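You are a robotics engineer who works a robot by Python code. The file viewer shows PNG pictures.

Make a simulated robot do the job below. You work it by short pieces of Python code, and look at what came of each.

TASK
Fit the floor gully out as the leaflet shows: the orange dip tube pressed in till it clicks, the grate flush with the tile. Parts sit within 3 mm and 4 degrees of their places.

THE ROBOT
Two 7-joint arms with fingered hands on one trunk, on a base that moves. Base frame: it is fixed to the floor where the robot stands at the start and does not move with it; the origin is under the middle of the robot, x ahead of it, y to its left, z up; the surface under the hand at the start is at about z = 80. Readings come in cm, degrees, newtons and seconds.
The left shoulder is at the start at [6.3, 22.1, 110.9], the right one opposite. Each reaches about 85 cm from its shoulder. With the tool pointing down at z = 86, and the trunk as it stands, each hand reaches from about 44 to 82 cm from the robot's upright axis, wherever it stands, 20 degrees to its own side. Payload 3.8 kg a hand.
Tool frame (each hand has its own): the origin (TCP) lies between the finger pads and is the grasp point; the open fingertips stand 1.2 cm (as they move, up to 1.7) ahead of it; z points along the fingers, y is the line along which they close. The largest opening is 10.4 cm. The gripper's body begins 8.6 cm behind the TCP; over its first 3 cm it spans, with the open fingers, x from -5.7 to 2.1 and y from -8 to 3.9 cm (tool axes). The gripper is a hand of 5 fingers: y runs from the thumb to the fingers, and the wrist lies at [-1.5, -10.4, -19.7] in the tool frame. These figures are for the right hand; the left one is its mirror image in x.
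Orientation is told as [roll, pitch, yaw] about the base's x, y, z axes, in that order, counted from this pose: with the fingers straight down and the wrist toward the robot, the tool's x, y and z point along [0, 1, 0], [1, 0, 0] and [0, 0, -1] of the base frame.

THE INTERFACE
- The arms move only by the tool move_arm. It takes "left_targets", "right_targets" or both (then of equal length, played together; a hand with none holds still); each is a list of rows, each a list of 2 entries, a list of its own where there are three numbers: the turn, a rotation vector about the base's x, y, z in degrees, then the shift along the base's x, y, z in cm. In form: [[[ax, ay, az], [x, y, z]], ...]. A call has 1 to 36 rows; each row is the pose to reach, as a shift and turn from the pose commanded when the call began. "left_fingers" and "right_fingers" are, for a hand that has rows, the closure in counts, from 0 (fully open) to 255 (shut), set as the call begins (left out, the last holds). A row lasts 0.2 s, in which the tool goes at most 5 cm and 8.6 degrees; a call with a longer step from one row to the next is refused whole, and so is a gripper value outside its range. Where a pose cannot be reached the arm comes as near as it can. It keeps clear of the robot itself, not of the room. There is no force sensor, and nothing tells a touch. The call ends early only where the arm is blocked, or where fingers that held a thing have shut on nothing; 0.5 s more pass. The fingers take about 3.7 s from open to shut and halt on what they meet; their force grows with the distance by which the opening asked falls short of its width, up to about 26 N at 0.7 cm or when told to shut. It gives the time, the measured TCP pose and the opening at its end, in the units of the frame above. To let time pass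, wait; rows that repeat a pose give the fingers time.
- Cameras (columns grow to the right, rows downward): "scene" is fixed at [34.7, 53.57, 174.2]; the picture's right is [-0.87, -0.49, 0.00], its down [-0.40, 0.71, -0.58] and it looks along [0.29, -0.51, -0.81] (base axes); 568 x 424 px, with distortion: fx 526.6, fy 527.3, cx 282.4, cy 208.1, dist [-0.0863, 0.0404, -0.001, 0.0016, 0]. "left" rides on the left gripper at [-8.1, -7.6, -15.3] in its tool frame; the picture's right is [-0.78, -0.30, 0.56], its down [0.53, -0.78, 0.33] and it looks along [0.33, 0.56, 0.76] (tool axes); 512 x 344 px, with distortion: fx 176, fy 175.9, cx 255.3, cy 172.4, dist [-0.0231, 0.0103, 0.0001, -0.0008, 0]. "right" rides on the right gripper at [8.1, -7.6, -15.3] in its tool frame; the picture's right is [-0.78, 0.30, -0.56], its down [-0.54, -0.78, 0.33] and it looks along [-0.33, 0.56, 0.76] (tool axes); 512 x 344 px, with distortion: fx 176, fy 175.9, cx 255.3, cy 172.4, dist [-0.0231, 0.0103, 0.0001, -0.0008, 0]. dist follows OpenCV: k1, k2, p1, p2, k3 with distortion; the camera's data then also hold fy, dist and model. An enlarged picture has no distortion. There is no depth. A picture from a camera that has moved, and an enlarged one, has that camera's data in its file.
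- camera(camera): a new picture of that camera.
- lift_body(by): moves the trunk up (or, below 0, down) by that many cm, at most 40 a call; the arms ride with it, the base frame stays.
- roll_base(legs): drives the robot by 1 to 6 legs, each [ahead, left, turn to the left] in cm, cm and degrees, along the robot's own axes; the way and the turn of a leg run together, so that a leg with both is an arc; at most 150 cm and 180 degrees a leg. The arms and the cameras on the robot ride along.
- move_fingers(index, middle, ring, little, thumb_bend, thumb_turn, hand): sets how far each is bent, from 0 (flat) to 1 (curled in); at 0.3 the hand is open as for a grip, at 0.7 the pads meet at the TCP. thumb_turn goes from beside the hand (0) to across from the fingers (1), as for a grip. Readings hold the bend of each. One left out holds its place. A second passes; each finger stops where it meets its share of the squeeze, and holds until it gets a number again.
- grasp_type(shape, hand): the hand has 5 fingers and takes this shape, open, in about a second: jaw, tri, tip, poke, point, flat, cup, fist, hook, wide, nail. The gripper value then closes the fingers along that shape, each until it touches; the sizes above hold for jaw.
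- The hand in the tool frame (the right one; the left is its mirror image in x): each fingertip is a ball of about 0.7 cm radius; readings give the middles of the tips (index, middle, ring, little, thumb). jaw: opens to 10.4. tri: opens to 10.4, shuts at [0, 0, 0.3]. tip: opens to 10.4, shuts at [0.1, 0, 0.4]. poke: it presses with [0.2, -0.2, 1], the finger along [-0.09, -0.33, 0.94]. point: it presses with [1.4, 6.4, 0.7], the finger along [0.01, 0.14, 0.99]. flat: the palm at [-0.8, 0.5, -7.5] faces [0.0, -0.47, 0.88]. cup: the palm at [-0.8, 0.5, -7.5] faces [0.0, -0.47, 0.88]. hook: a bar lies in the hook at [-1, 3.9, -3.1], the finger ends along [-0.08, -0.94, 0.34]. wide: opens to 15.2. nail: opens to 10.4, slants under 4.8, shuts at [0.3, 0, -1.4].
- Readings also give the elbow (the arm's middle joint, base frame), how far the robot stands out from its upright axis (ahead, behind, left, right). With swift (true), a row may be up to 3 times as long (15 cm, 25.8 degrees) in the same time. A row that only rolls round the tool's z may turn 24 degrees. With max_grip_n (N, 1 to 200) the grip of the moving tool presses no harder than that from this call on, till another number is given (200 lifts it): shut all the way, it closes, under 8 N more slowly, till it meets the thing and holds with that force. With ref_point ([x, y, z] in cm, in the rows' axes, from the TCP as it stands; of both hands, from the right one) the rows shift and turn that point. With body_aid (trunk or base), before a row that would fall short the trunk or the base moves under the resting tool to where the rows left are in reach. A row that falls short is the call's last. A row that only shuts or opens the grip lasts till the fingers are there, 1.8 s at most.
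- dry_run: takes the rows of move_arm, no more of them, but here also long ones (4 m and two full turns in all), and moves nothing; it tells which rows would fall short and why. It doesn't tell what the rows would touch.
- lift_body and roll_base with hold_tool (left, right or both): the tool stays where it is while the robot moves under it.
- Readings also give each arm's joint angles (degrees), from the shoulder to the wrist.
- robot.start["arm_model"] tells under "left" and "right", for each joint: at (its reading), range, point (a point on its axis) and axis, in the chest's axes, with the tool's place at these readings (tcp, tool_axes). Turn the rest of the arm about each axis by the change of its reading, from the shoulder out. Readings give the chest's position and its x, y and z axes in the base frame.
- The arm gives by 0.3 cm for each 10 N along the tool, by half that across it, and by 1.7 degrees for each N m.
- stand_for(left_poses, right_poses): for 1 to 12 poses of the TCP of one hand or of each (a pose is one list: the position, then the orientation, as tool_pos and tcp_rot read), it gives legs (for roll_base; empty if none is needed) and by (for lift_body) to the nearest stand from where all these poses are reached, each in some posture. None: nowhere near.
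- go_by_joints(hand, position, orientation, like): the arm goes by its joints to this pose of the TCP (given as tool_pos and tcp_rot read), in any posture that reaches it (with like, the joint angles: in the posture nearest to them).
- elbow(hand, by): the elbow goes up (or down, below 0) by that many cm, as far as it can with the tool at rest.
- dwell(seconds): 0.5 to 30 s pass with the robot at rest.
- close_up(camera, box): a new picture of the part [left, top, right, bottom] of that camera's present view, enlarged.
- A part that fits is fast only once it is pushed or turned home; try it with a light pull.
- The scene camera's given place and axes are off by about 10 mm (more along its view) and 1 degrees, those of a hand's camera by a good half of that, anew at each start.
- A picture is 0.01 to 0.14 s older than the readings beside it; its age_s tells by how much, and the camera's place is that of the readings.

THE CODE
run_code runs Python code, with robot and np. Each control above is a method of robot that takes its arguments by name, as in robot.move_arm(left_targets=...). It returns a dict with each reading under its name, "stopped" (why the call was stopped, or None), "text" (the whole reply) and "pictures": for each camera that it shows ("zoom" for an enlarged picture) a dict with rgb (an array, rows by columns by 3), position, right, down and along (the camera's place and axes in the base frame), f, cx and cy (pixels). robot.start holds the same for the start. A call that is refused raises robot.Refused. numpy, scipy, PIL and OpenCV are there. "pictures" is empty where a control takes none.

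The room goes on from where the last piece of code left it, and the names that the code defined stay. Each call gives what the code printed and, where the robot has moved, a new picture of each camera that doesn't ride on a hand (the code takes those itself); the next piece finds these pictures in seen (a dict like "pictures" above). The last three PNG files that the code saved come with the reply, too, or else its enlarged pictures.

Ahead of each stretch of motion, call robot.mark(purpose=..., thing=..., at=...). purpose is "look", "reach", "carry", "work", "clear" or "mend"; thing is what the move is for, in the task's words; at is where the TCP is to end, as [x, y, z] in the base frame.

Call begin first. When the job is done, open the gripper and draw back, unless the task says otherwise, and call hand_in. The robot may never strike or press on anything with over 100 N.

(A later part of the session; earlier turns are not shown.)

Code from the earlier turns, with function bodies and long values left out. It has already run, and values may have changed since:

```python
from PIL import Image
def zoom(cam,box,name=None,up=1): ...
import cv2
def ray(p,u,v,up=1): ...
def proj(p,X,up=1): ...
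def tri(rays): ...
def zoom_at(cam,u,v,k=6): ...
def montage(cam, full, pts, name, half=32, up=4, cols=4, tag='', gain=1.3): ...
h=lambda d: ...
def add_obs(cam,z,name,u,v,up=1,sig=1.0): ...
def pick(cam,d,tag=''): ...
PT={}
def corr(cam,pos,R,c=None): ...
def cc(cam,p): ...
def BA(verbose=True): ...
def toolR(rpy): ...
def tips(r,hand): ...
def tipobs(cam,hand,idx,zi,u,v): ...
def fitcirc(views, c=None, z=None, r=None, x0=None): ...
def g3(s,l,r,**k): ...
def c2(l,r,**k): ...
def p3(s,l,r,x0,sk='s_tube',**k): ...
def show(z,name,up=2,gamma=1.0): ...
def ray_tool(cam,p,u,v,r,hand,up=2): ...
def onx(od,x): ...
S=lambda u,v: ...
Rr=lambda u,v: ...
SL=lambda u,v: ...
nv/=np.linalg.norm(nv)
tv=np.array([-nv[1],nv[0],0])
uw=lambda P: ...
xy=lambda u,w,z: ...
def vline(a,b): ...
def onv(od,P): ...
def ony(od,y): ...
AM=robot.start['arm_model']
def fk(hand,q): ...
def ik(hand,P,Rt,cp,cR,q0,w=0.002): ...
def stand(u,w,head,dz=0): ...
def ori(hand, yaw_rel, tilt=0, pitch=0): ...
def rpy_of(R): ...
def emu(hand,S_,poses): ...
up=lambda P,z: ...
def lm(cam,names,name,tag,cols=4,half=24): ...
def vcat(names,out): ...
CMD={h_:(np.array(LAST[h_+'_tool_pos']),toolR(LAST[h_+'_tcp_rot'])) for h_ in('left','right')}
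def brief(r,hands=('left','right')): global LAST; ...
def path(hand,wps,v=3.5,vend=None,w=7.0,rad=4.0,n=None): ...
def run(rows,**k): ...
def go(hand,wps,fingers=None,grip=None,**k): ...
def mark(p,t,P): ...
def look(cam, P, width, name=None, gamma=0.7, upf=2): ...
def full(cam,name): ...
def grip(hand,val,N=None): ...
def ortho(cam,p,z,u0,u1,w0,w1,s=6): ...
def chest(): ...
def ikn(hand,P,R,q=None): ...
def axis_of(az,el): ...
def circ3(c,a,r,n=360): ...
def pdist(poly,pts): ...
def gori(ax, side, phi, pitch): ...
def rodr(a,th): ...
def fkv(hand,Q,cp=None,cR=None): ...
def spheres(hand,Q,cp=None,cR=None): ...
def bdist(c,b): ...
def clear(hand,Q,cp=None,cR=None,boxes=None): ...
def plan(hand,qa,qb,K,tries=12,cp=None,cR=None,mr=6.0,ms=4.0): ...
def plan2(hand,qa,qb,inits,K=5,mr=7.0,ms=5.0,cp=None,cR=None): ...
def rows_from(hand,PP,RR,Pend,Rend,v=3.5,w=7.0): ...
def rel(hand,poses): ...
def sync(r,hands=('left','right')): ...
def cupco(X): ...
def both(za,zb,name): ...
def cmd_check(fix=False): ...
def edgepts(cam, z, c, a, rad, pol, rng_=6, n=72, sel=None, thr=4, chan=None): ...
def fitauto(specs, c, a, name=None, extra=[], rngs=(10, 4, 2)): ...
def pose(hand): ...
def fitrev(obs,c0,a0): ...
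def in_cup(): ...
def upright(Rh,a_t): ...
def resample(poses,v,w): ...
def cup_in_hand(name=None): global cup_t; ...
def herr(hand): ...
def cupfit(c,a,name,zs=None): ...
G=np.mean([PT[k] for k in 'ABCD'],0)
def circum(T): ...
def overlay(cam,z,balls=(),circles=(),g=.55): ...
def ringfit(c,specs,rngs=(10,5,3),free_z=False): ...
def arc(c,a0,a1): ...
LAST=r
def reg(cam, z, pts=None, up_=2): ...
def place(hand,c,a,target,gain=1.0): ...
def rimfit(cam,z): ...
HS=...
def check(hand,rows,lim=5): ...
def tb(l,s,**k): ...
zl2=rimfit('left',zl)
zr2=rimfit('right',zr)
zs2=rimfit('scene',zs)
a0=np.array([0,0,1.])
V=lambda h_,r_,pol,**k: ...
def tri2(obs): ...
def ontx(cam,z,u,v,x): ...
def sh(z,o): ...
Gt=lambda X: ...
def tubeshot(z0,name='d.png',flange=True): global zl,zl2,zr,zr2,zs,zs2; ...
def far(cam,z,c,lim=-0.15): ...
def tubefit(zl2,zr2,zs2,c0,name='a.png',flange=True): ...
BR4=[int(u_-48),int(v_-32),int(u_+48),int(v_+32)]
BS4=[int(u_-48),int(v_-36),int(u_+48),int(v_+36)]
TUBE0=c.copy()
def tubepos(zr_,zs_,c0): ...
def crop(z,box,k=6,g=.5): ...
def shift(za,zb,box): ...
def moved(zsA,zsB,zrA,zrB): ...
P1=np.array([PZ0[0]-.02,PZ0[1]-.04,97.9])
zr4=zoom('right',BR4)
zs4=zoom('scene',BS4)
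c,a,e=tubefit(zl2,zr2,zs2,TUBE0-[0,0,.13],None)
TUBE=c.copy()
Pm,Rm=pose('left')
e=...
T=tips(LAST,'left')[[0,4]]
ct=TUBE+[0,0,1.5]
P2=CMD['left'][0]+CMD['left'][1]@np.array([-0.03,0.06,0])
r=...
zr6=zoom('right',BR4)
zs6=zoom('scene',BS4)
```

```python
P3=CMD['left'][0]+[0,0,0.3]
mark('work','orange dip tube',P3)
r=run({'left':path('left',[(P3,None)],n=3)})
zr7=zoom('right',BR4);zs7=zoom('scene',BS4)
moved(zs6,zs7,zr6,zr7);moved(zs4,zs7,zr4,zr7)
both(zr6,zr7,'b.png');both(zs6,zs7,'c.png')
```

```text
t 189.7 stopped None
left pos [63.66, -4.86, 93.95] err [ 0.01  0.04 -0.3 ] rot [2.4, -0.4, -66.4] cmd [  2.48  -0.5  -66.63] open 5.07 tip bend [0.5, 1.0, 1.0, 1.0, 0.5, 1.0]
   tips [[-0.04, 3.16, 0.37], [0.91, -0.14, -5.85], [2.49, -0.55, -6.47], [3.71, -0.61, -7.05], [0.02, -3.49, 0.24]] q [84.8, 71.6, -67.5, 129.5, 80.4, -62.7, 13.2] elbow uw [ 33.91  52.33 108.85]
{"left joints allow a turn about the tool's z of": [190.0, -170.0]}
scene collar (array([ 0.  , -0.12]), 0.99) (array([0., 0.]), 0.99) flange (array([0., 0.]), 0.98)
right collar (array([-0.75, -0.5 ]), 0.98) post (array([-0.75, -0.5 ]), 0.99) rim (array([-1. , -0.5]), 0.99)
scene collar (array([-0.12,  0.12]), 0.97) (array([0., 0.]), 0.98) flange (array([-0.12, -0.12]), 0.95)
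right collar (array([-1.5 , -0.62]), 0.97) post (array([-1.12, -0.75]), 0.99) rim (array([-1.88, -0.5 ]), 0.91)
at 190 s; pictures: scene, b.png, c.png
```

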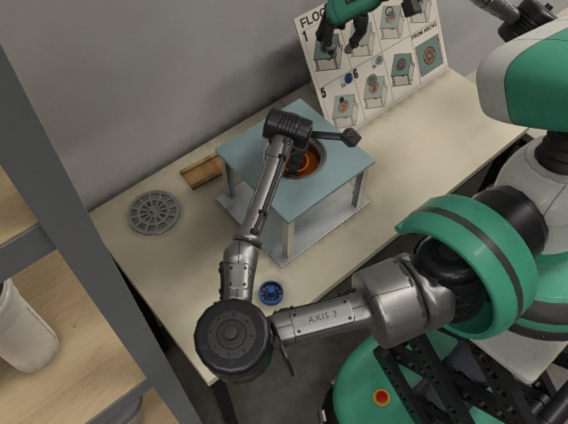

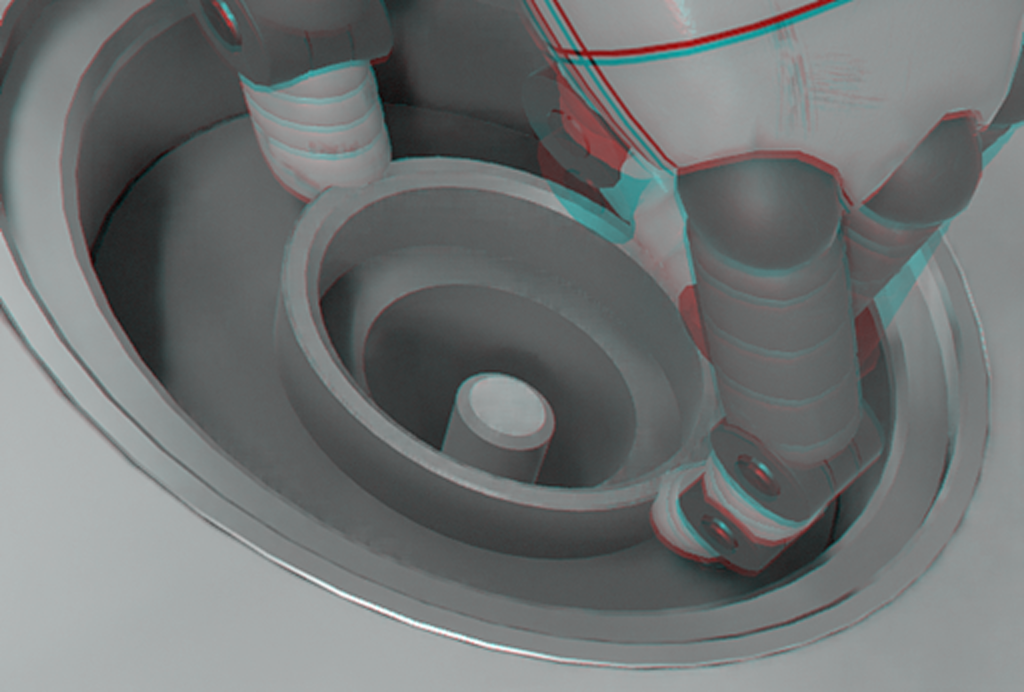

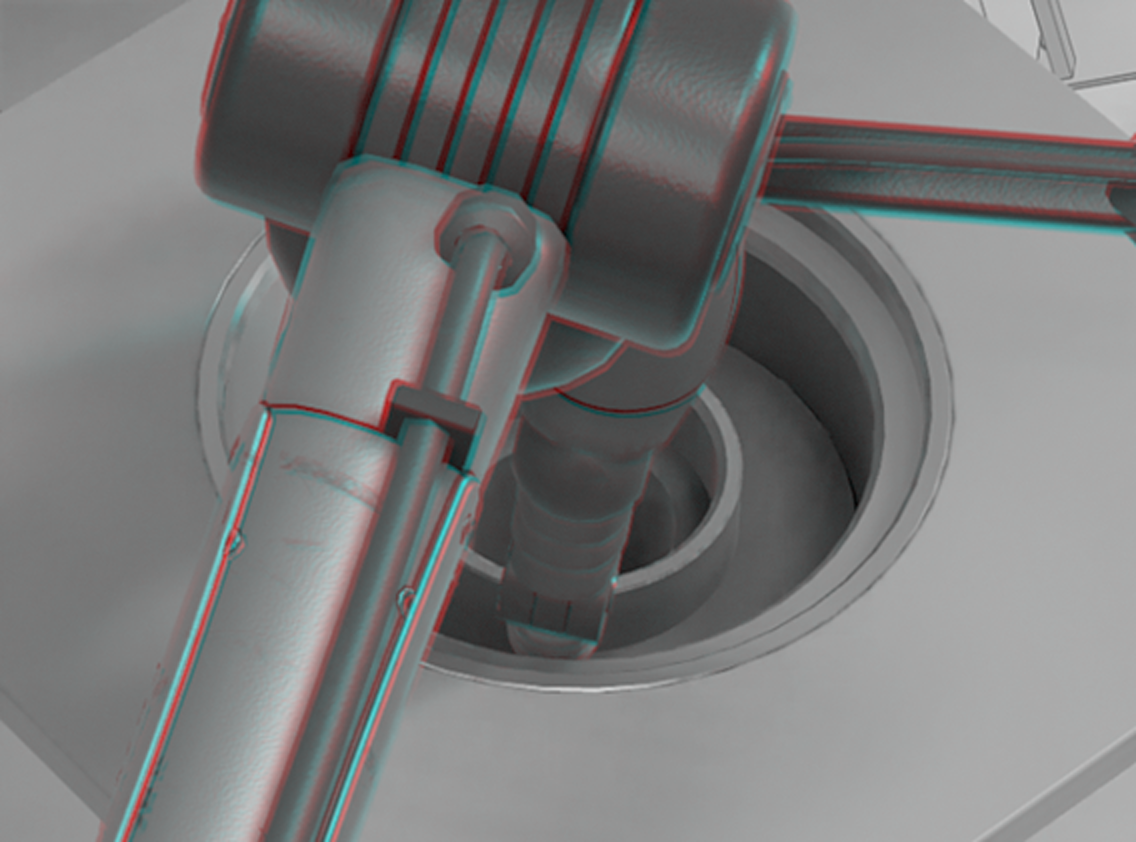

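```python
print([j['range'] for j in AM['left']['joints']] if isinstance(AM['left'],dict) and 'joints' in AM['left'] else AM['left'])
zsv=look('scene',PT['sieve']-[0,0,1.5],10,'a.png',gamma=.6); zgr=look('scene',PT['grate']-[0,0,1.5],18,'b.png',gamma=.8)
zlf=zoom('scene',[385,25,455,90]);show(zlf,'c.png',2,.9)
```

```text
{'at': [110.92, 48.59, -48.66, 112.59, 80.77, -115.17, 55.58], 'range': [[-66.0, 170.0], [-23.0, 147.0], [-147.0, 147.0], [2.0, 144.0], [-164.0, 164.0], [-115.0, 115.0], [-172.0, 172.0]], 'point': [[3.97, 15.21, 0.02], [3.97, 22.11, 0.02], [9.38, 28.68, 2.09], [22.87, 42.54, 9.34], [25.2, 36.19, 17.89], [25.88, 19.54, 32.72], [29.94, 19.54, 29.01]], 'axis': [[0.0, -1.0, 0.0], [-0.3574, 0.0, 0.934], [-0.6178, -0.75, -0.2364], [0.731, -0.437, -0.5241], [-0.0302, 0.7466, -0.6646], [-0.5556, -0.5653, -0.6098], [-0.7392, 0.0, 0.6735]], 'slides': [False, False, False, False, False, False, False], 'tcp': [39.79, 18.04, 15.26], 'tool_axes': [[0.0, 1.0, 0.0], [0.9827, 0.0, 0.185], [0.185, 0.0, -0.9827]]}
at 190 s; pictures: a.png, b.png, c.png
```

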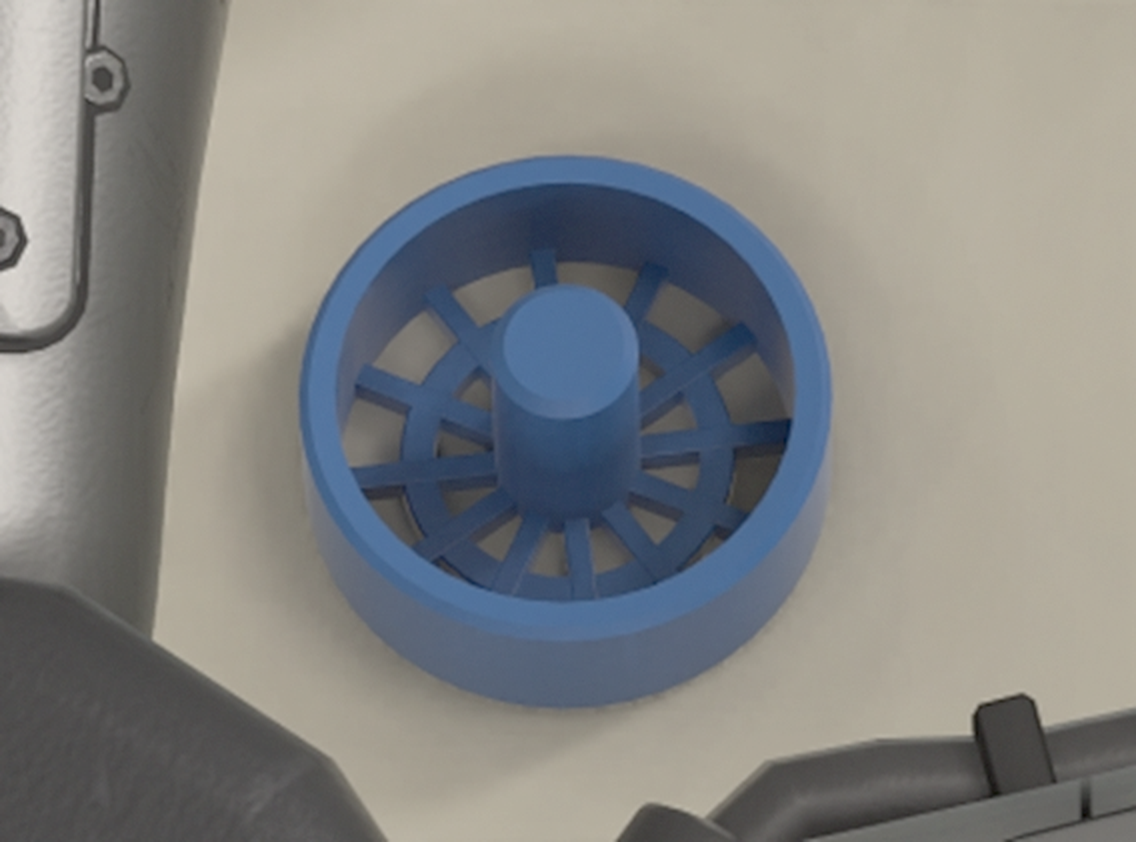

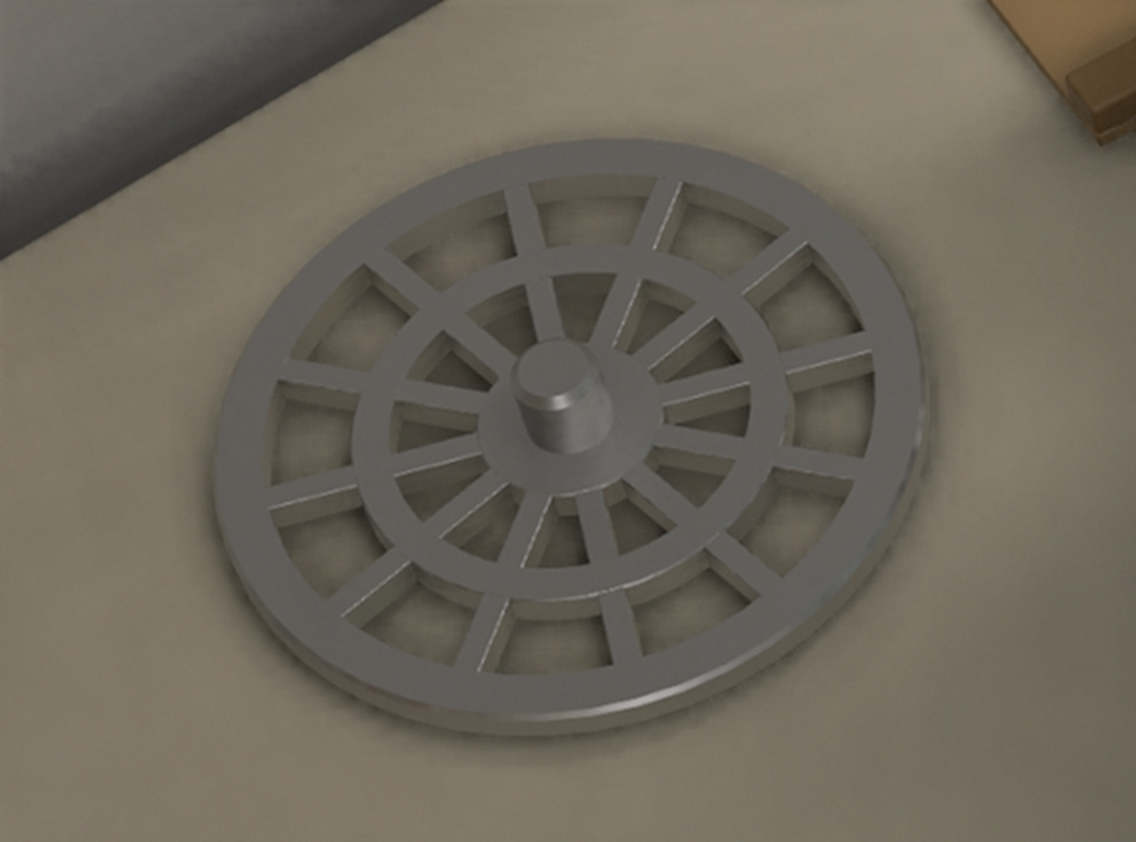

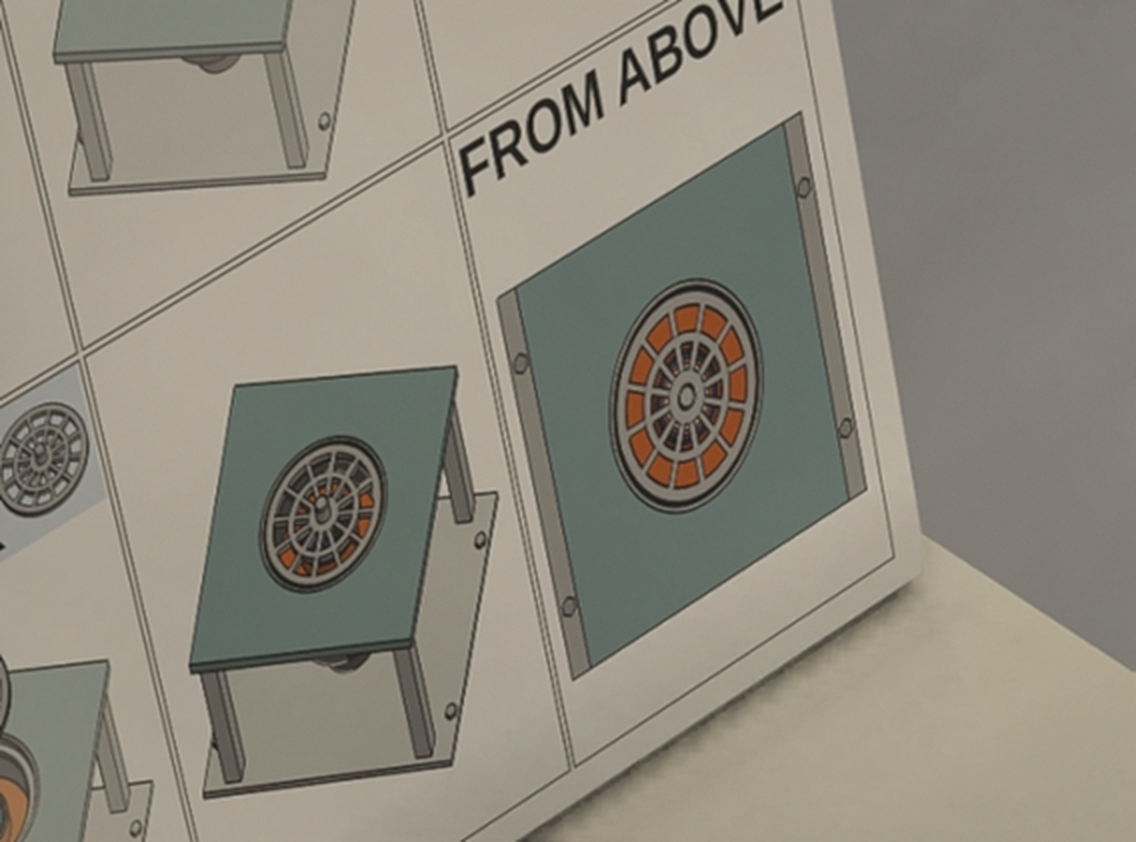

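```python
from scipy.ndimage import map_coordinates
def phase(cam,z,c,rads,chan=None,sign=1,sel=None):
    q=cc(cam,z);g=z['rgb'].astype(float)@np.array(chan or [1/3]*3);th=np.radians(np.arange(0,360,.5));S=0
    for r_ in rads:
        X=c+r_*(np.cos(th)[:,None]*nv+np.sin(th)[:,None]*tv);uv=proj(q,X);v=sign*map_coordinates(g,[uv[:,1],uv[:,0]],order=1)
        v=v-np.convolve(np.tile(v,3),np.ones(60)/60,'same')[720:1440]
        if sel is not None: v=v*sel(np.degrees(th))
        S+=(v*np.exp(12j*th)).mean()
    return round(np.degrees(np.angle(S))/12,1),round(abs(S)/len(rads),1)
print('sieve',phase('scene',zsv,PT['sieve']-[0,0,2.35],[1.7,1.8],[-1,0,1]),phase('scene',zsv,PT['sieve']-[0,0,2.35],[.9,1.0],[-1,0,1]))
print('grate',phase('scene',zgr,PT['grate']-[0,0,1.43],[3.9,4.2,4.5],[-1,0,1]))
def ang(cam,z,p1,p2,h_):
    q=cc(cam,z);A=[o+d*(h_-o[2])/d[2] for o,d in (ray(q,*p1,2),ray(q,*p2,2))];d=A[1]-A[0];return round((np.degrees(np.arctan2(d@tv,d@nv))+15)%30-15,1)
print([ang('scene',zsv,*p,80.15) for p in (((355,478),(790,429)),((543,250),(583,595)),((430,290),(668,575)),((748,330),(420,555)))])
print([ang('scene',zgr,*p,80.55) for p in (((285,370),(858,470)),((515,187),(630,660)),((670,180),(465,668)),((268,498),(868,340)))])
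src=np.float32([[516,288],[783,124],[848,497],[590,668]])/2
Hm=cv2.getPerspectiveTransform(src,np.float32([[0,0],[1100,0],[1100,1100],[0,1100]]))
w_=cv2.warpPerspective(zlf['rgb'],Hm,(1100,1100),flags=cv2.INTER_CUBIC)[200:900,200:900];Image.fromarray(w_).save('k.png')
```

```text
sieve (np.float64(-3.0), np.float64(5.6)) (np.float64(-4.2), np.float64(7.4))
grate (np.float64(8.5), np.float64(2.0))
[np.float64(-3.0), np.float64(-3.4), np.float64(-2.2), np.float64(-3.0)]
[np.float64(8.4), np.float64(8.7), np.float64(8.2), np.float64(8.5)]
at 190 s; pictures: k.png
```

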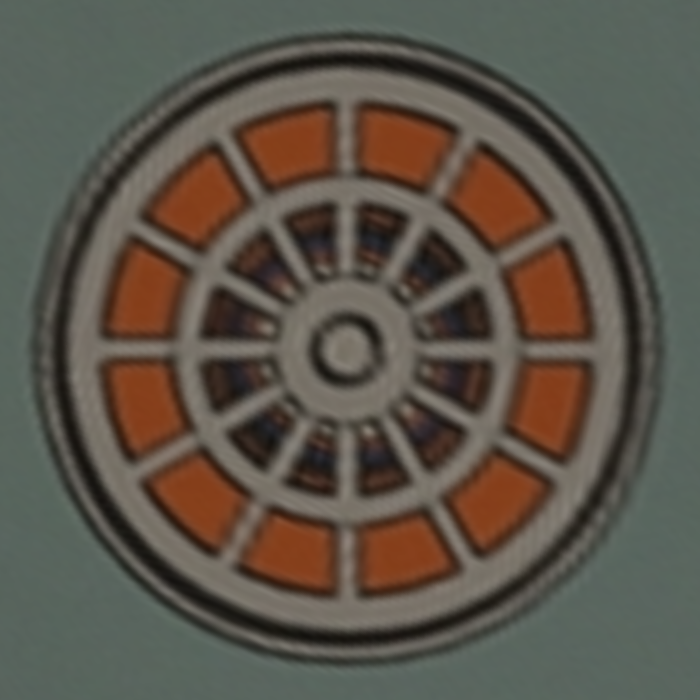

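```python
Pr,Rr_=pose('right')
n1=look('right',Pr,8,'a.png',gamma=.55);n2=look('left',Pr,8,'b.png',gamma=.55);n3=look('scene',Pr,10,'c.png',gamma=.55)
print(LAST['right_fingertips'],LAST['right_opening'])
for cam,z in (('right',n1),('left',n2),('scene',n3)): print(cam,Rr_.T@(cc(cam,z)['position']-Pr))
```

```text
[[0.84, 1.42, 0.42], [-0.83, 1.37, 0.48], [-2.46, -0.74, -5.47], [-3.68, -0.83, -6.22], [-0.04, -1.5, 0.27]] 1.38
right [  8.31  -7.78 -16.43]
left [26.25  3.45 -5.73]
scene [ 75.47  19.4  -75.21]
at 190 s; pictures: a.png, b.png, c.png
```

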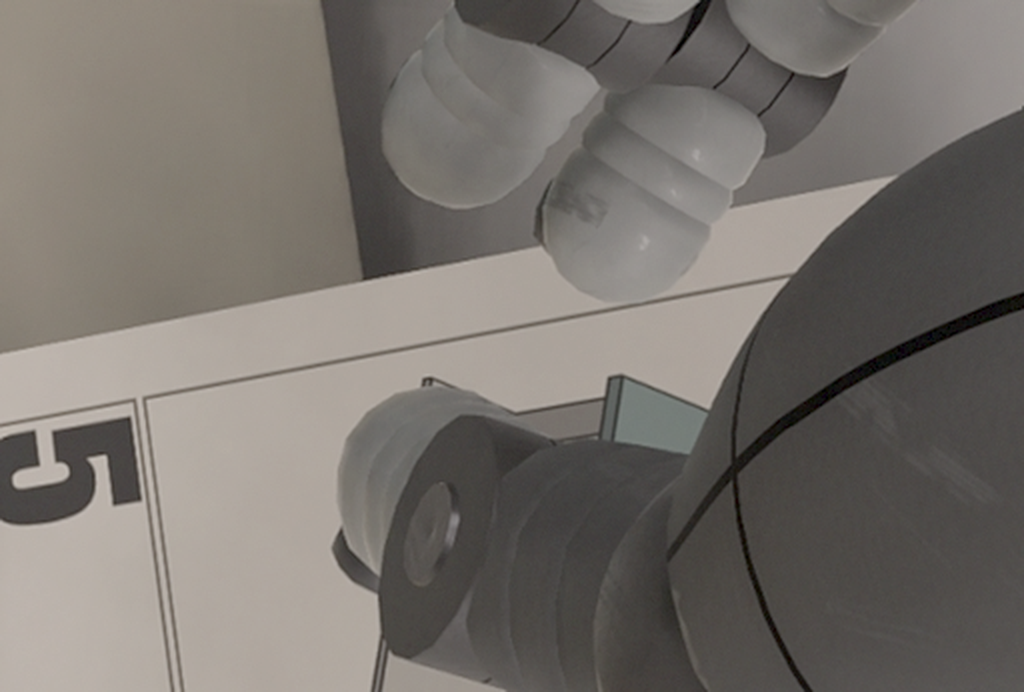

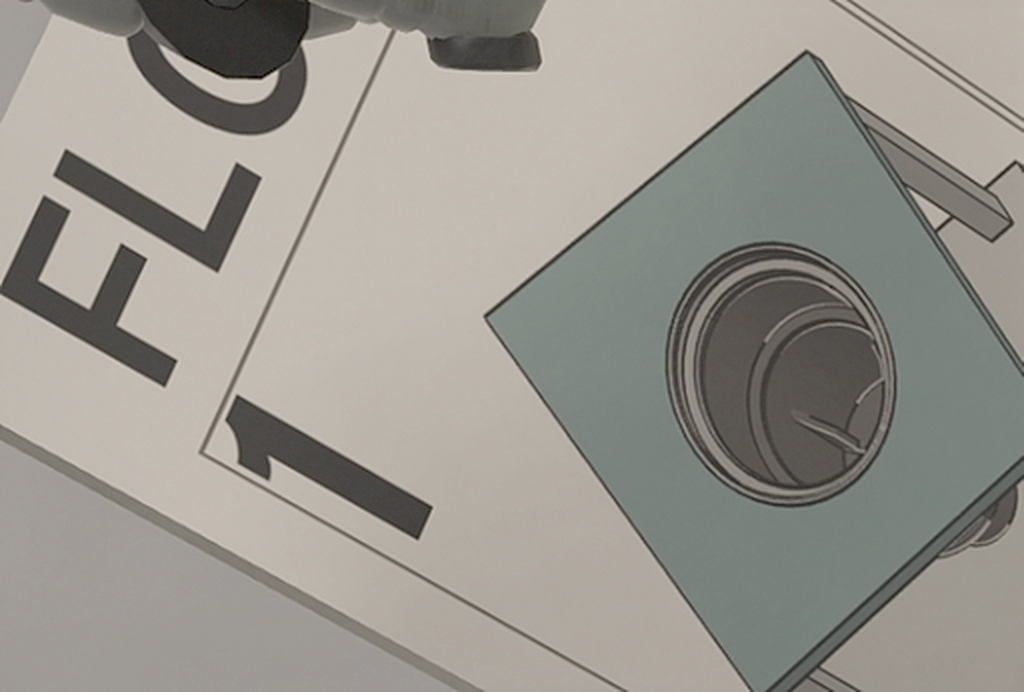

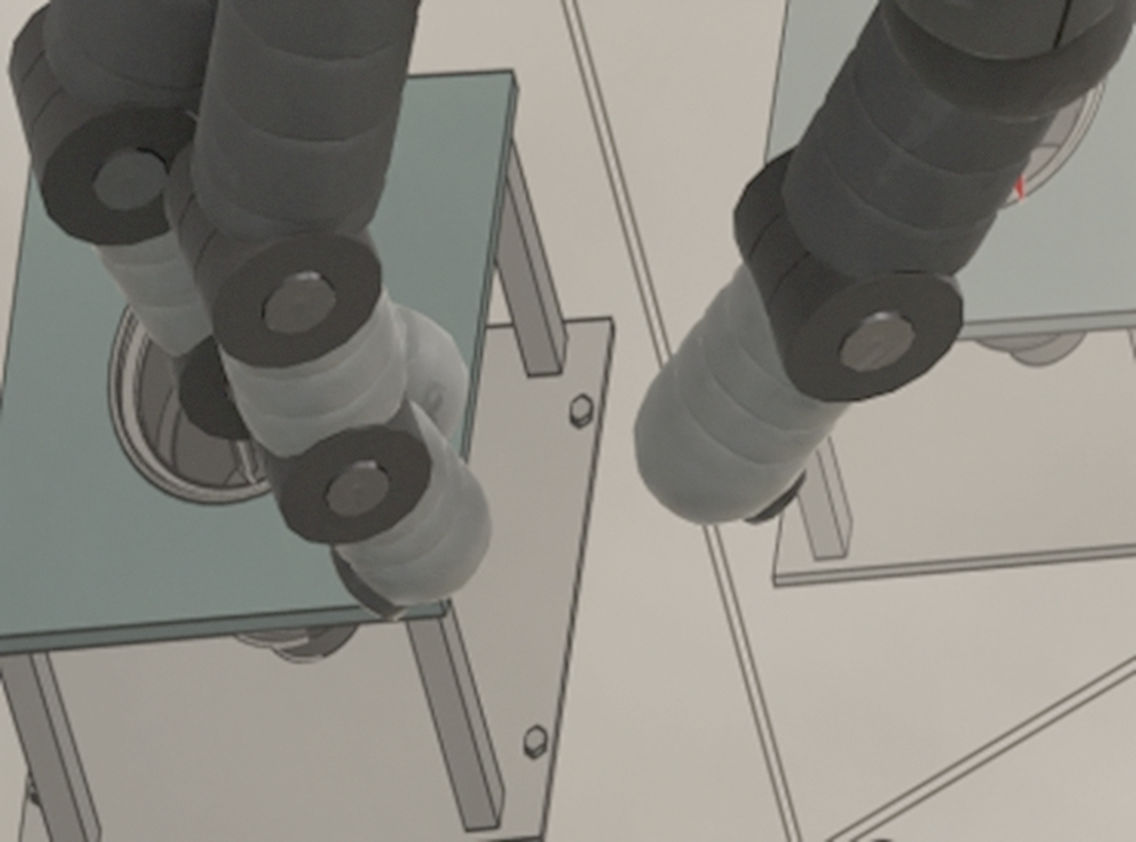

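```python
P1=CMD['left'][0].copy();P1[2]=99.0
mark('clear','orange dip tube',P1)
rows=[[[0,0,0],[0,0,dz_]] for dz_ in (0.05,0.3,1.0,2.2,3.5,4.4,P1[2]-CMD['left'][0][2])]
r=run({'left':rows},left_fingers=111)
zr8=zoom('right',BR4);zs8=zoom('scene',BS4);moved(zs4,zs8,zr4,zr8)
SV=PT['sieve'].copy();OS=ori('left',-58,3,2.5)
PS=np.array([SV[0],SV[1],84.6])
mark('reach','blue sieve',[SV[0],SV[1],82.55])
r=robot.grasp_type(shape='tri',hand='left');brief(r,('left',))
wps=[(xy(46.0,38.5,101.5),OS),(xy(46.4,37.6,90),None),(PS,None)]
rows=path('left',wps,v=2.8,rad=5)
for rw in rows:
    P=CMD['left'][0]+rw[1]; print(np.round(uw(P),1))
check('left',rows)
```

```text
t 192.1 stopped None
left pos [63.72, -5.01, 98.98] err [ 0.07 -0.11 -0.02] rot [2.4, -0.5, -66.4] cmd [  2.48  -0.5  -66.63] open 5.94 tip bend [0.47, 0.93, 0.95, 0.96, 0.47, 1.0]
   tips [[-0.01, 3.66, 0.42], [0.92, -0.45, -4.84], [2.53, -0.7, -5.5], [3.61, -0.79, -6.28], [-0.01, -3.7, 0.25]] q [89.4, 69.7, -63.0, 127.6, 86.4, -69.3, 13.0] elbow uw [ 35.06  51.94 109.51]
{"left joints allow a turn about the tool's z of": [180.0, -170.0]}
scene collar (array([ 0.  , -0.12]), 0.99) (array([0., 0.]), 1.0) flange (array([0., 0.]), 0.98)
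right collar (array([-0.5 , -1.12]), 0.99) post (array([-0.25, -1.12]), 0.99) rim (array([-0.75, -1.25]), 0.99)
t 193.0 stopped None
left pos [63.66, -4.94, 99.03] err [ 0.01 -0.04  0.03] rot [2.4, -0.5, -66.3] cmd [  2.48  -0.5  -66.63] open 9.26 tri bend [0.32, 0.35, 0.95, 0.96, 0.36, 0.98]
   tips [[-0.77, 5.54, 0.38], [0.94, 5.26, 0.42], [2.53, -0.7, -5.5], [3.61, -0.79, -6.28], [-0.03, -5.9, 0.03]] q [89.4, 69.8, -62.9, 127.6, 86.5, -69.4, 12.9] elbow uw [ 34.63  52.14 109.71]
[60.6 19.4 99.1]
[59.4 21.  99.3]
[57.7 23.2 99.5]
[56.1 25.3 99.8]
[ 54.5  27.4 100.1]
[ 52.8  29.6 100.4]
[ 51.2  31.7 100.6]
[ 49.6  33.8 100.9]
[ 48.   35.8 101. ]
[ 46.9  37.2 100.3]
[46.3 38.  98.9]
[46.2 38.1 96.6]
[46.3 37.9 93.9]
[46.4 37.7 91.2]
[46.5 37.3 88.6]
[46.7 36.8 86.4]
[46.9 36.6 85. ]
[46.9 36.5 84.6]
end q [ 91. 120. -97. 135. 115. -47. -59.] {'table': (2.9, (9, 8)), 'stand': (0.8, (9, 7)), 'shelf': (2.6, (0, 2))}
18 every row is in reach
at 193 s; pictures: scene, 734_zoom.png, 735_zoom.png
```

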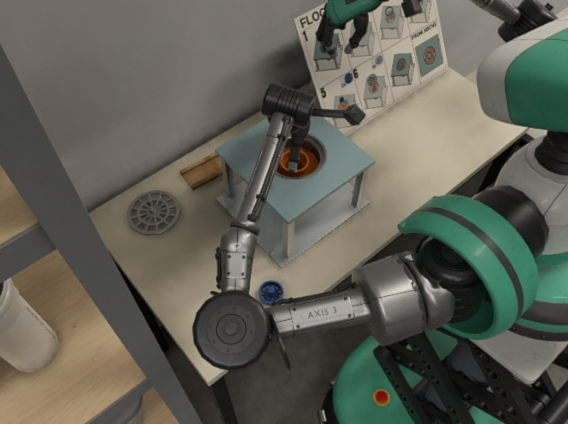

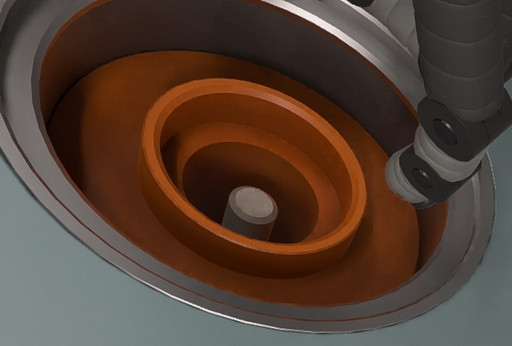

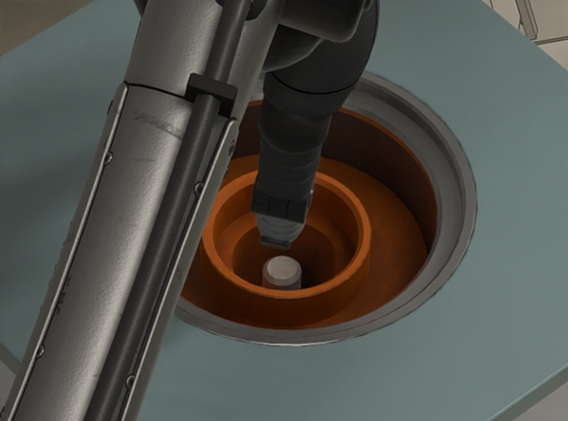

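```python
print(HS)
r=run({'left':rows},left_fingers=220,max_grip_n=26)
zl=look('left',SV,11,'a.png',gamma=.6);zs=look('scene',SV,12,'b.png',gamma=.6);zr=look('right',SV,14,'c.png',gamma=.6)
print(tips(LAST,'left'))
```

```text
[[  0.    5.    0.    1.5]
 [  0.   -5.    0.    1.5]
 [ -1.5   3.   -6.    4. ]
 [ -1.5  -1.  -10.    4.5]
 [ -1.5  -5.5 -14.5   4.5]
 [  8.6  -8.4 -16.4   2.7]
 [  4.   -9.  -18.    2.5]]
t 197.2 stopped None
left pos [57.13, 16.59, 84.5] err [ 0.1  -0.06 -0.1 ] rot [2.9, -2.4, -79.6] cmd [  3.    -2.5  -79.73] open 1.25 tri bend [0.64, 0.65, 0.95, 0.96, 0.66, 1.0]
   tips [[-0.83, 1.45, 0.37], [0.84, 1.38, 0.39], [2.53, -0.7, -5.5], [3.61, -0.79, -6.28], [0.05, -1.47, 0.28]] q [88.6, 120.2, -95.2, 135.6, 115.6, -46.6, -59.5] elbow uw [ 10.54  52.19 112.97]
{"left joints allow a turn about the tool's z of": [170.0, -20.0]}
[[56.6  15.   84.15]
 [58.23 15.37 84.21]
 [59.17 17.92 90.09]
 [60.17 18.23 90.92]
 [56.93 18.03 84.16]]
at 197 s; pictures: scene, a.png, b.png, c.png
```

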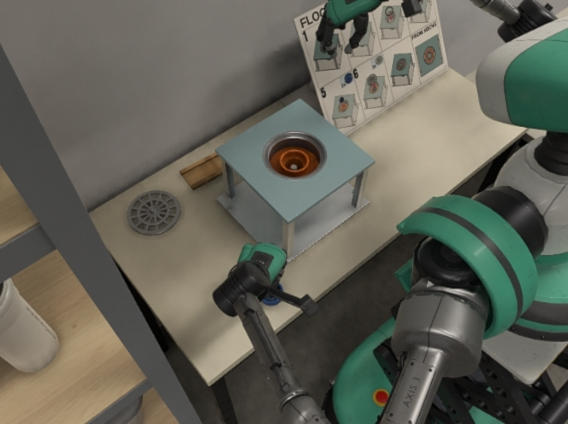

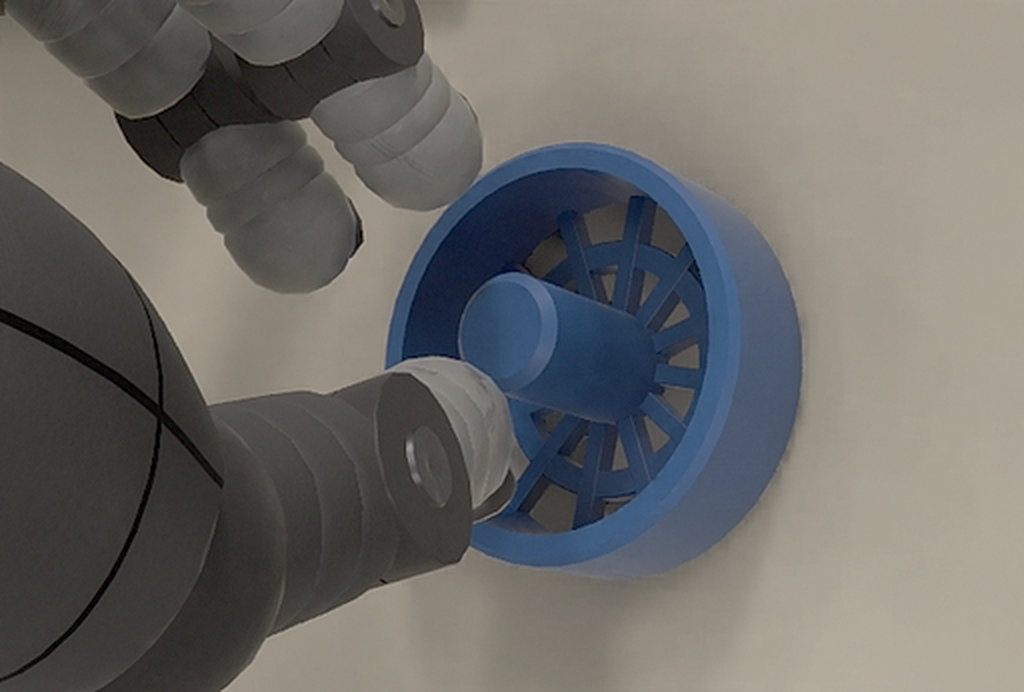

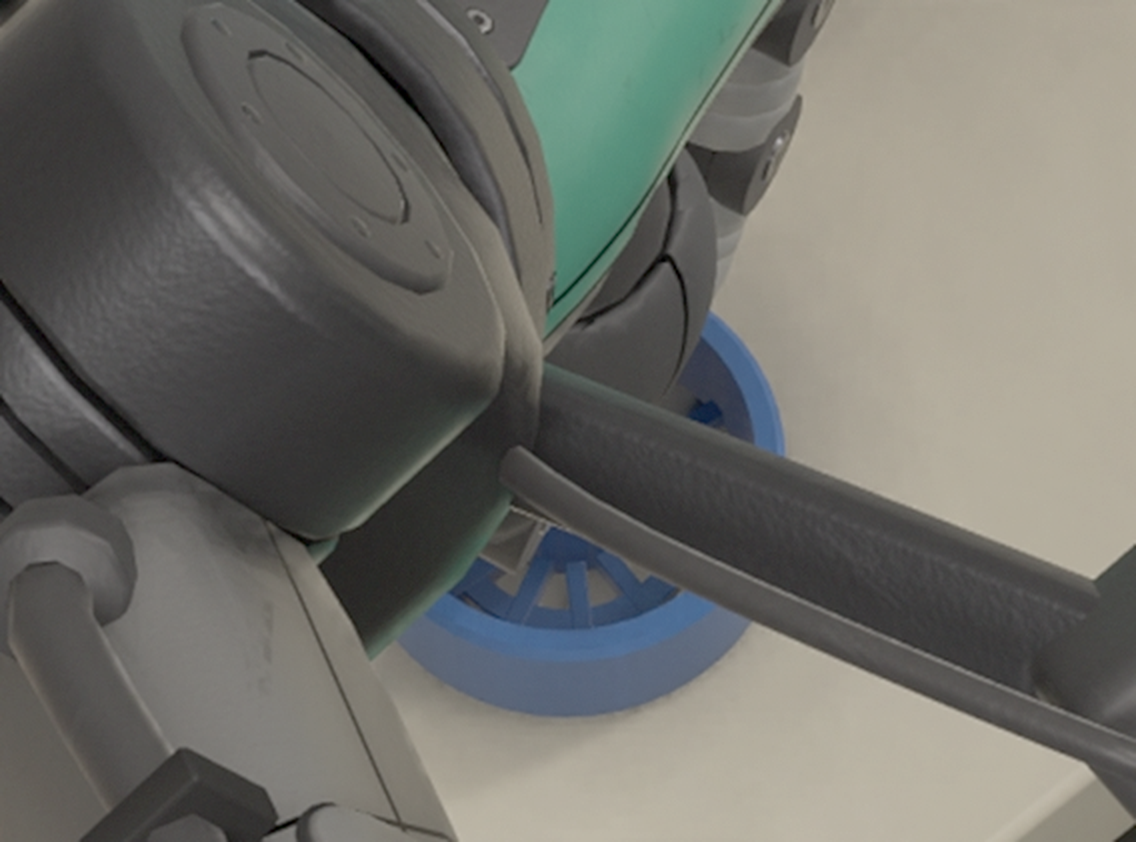

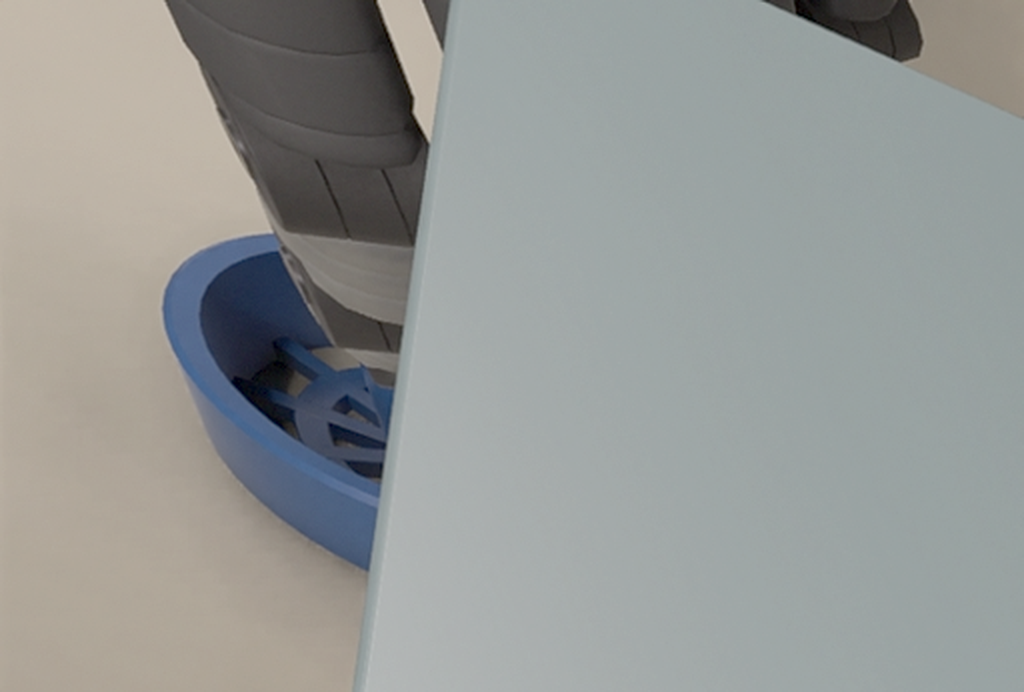

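```python
c=np.array([SV[0],SV[1],81.46]);PS_={}
for cam,z in (('left',zl),('scene',zsv)):
    cx=c.copy();r_=2.04
    for rg_ in (12,5,3):
        pts=edgepts(cam,z,cx,a0,r_,1,rg_,n=90,thr=2.5,chan=[-1,0,1])
        x,e=fitcirc([(cam,z,1,pts)],z=81.46,x0=[*cx,r_])
        d=pdist(proj(cc(cam,z),circ3(x[:3],a0,x[3],180)),pts);pts=pts[np.abs(d)<max(1,2*np.median(np.abs(d)))]
        x,e=fitcirc([(cam,z,1,pts)],z=81.46,x0=[*cx,r_]);cx=x[:3];r_=x[3]
    PS_[cam]=pts;print(cam,x.round(3).tolist(),e,len(pts))
x,e=fitcirc([('left',zl,1,PS_['left'])],r=r_,x0=[*cx,r_]);print('left with scene radius',x,e)
x2,e=fitcirc([('left',zl,1,PS_['left']),('scene',zsv,1,PS_['scene'])],x0=[*cx,r_]);print('both',x2,e)
Pm,Rm=pose('left')
print('post top',fitcirc([('left',zl,2,[(460,335),(470,300),(490,281),(515,282),(535,305),(539,330),(530,358),(510,377)])],c=x[:3],x0=[*x[:2],82.5,.5]))
print('post chamfer',fitcirc([('left',zl,2,[(520,272),(545,290),(558,320),(553,352),(535,380),(510,392)])],c=x[:3],x0=[*x[:2],82.5,.6]))
print('bottom',fitcirc([('left',zl,2,[(795,300),(802,370),(785,450),(750,505),(700,552),(650,575)])],c=x[:3],x0=[*x[:2],80.1,2.37]))
print('outer',fitcirc([('left',zl,2,[(650,160),(700,210),(735,280),(741,350),(725,430),(680,505),(620,555),(560,567)])],c=x[:3],x0=[*x[:2],81.4,2.37]))
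T=tips(LAST,'left')[[0,1,4]]
overlay('left',zl,T,[(x[:3],x[3]),(x[:3]+[0,0,1.04],.52)]).save('a.png')
print('post in tool',Rm.T@(np.array([*x[:2],Pm[2]-.36])-Pm))
```

```text
left [57.22, 16.394, 81.46, 2.068] 0.003 72
scene [57.106, 16.605, 81.46, 2.045] 0.004 90
left with scene radius [57.11 16.47 81.65  2.05] 0.003
both [57.03 16.63 81.78  2.04] 0.08
post top (array([57.11, 16.47, 82.58,  0.54]), 0.015)
post chamfer (array([57.11, 16.47, 82.42,  0.66]), 0.009)
bottom (array([57.11, 16.47, 80.15,  2.37]), 0.014)
outer (array([57.11, 16.47, 81.51,  2.37]), 0.03)
post in tool [-0.06  0.1   0.36]
at 197 s; pictures: a.png
```

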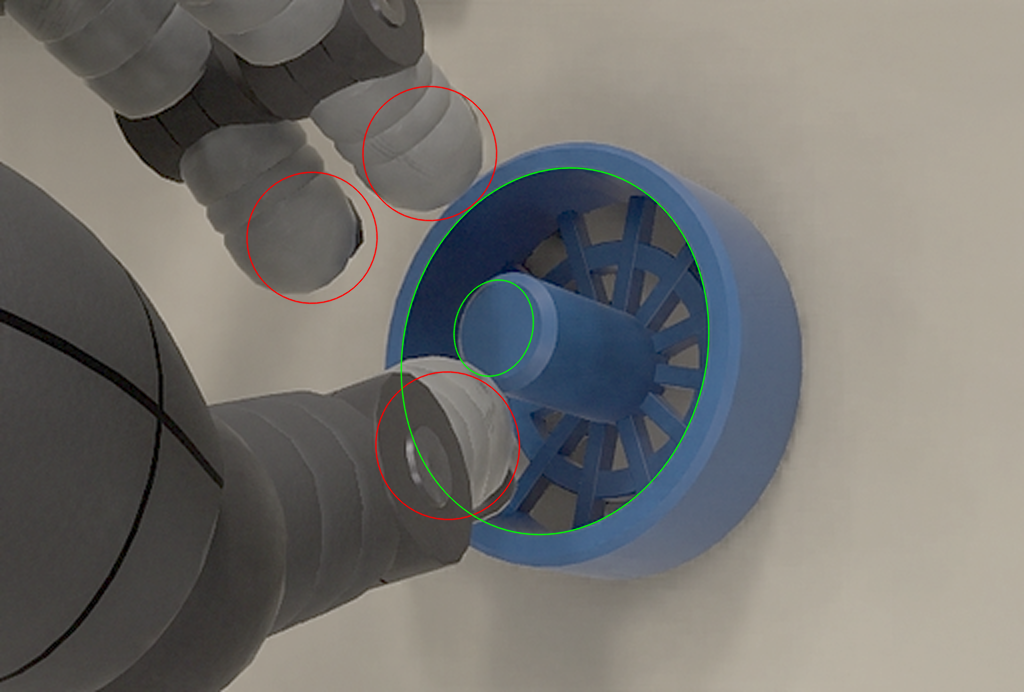

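```python
SVc=x[:3].copy();zl_pre=zl
P1=CMD['left'][0]+[-0.11,0.10,-1.67]
r=run({'left':path('left',[(P1,None)],v=0.8)})
fl=robot.camera(camera='left')['pictures']['left'];Pm,Rm=pose('left');u_,v_=proj(cc('left',fl),Pm+Rm@np.array([0,0,1.]))[0]
BL5=[int(u_-45),int(v_-30),int(u_+45),int(v_+30)]
zl=zoom('left',BL5)
def sievefit(cam,z,c0,r0=2.045):
    cx=np.array(c0,float)
    for rg_ in (14,6,3):
        pts=edgepts(cam,z,cx,a0,r0,1,rg_,n=120,thr=2.5,chan=[-1,0,1])
        for _ in range(3):
            x,e=fitcirc([(cam,z,1,pts)],r=r0,x0=[*cx,r0])
            d=np.abs(pdist(proj(cc(cam,z),circ3(x[:3],a0,r0,180)),pts));pts=pts[d<max(.6,2*np.median(d))]
        cx=x[:3]
    print(cam,cx.round(3).tolist(),e,len(pts));return cx
cx=sievefit('left',zl,SVc);T=tips(LAST,'left')[[0,1,4]];print(T,Rm.T@(np.array([*cx[:2],Pm[2]-.36])-Pm))
overlay('left',zl,T,[(cx,2.045)]).save('a.png');show(zl,'b.png',2,.55);zr=look('right',SV,14,'c.png',gamma=.6)
```

```text
t 198.5 stopped None
left pos [56.84, 16.65, 82.84] err [-0.08 -0.1  -0.09] rot [2.9, -2.4, -79.6] cmd [  3.    -2.5  -79.73] open 1.25 tri bend [0.64, 0.65, 0.95, 0.96, 0.66, 1.0]
   tips [[-0.83, 1.45, 0.37], [0.84, 1.38, 0.39], [2.53, -0.7, -5.5], [3.61, -0.79, -6.28], [0.05, -1.47, 0.28]] q [87.5, 119.4, -97.8, 135.0, 114.6, -43.9, -61.1] elbow uw [ 10.71  52.49 112.94]
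{"left joints allow a turn about the tool's z of": [170.0, -20.0]}
left [57.149, 16.516, 81.613] 0.005 53
[[56.31 15.06 82.49]
 [57.94 15.43 82.55]
 [56.64 18.09 82.5 ]] [0.26 0.17 0.38]
at 199 s; pictures: scene, a.png, b.png, c.png
```

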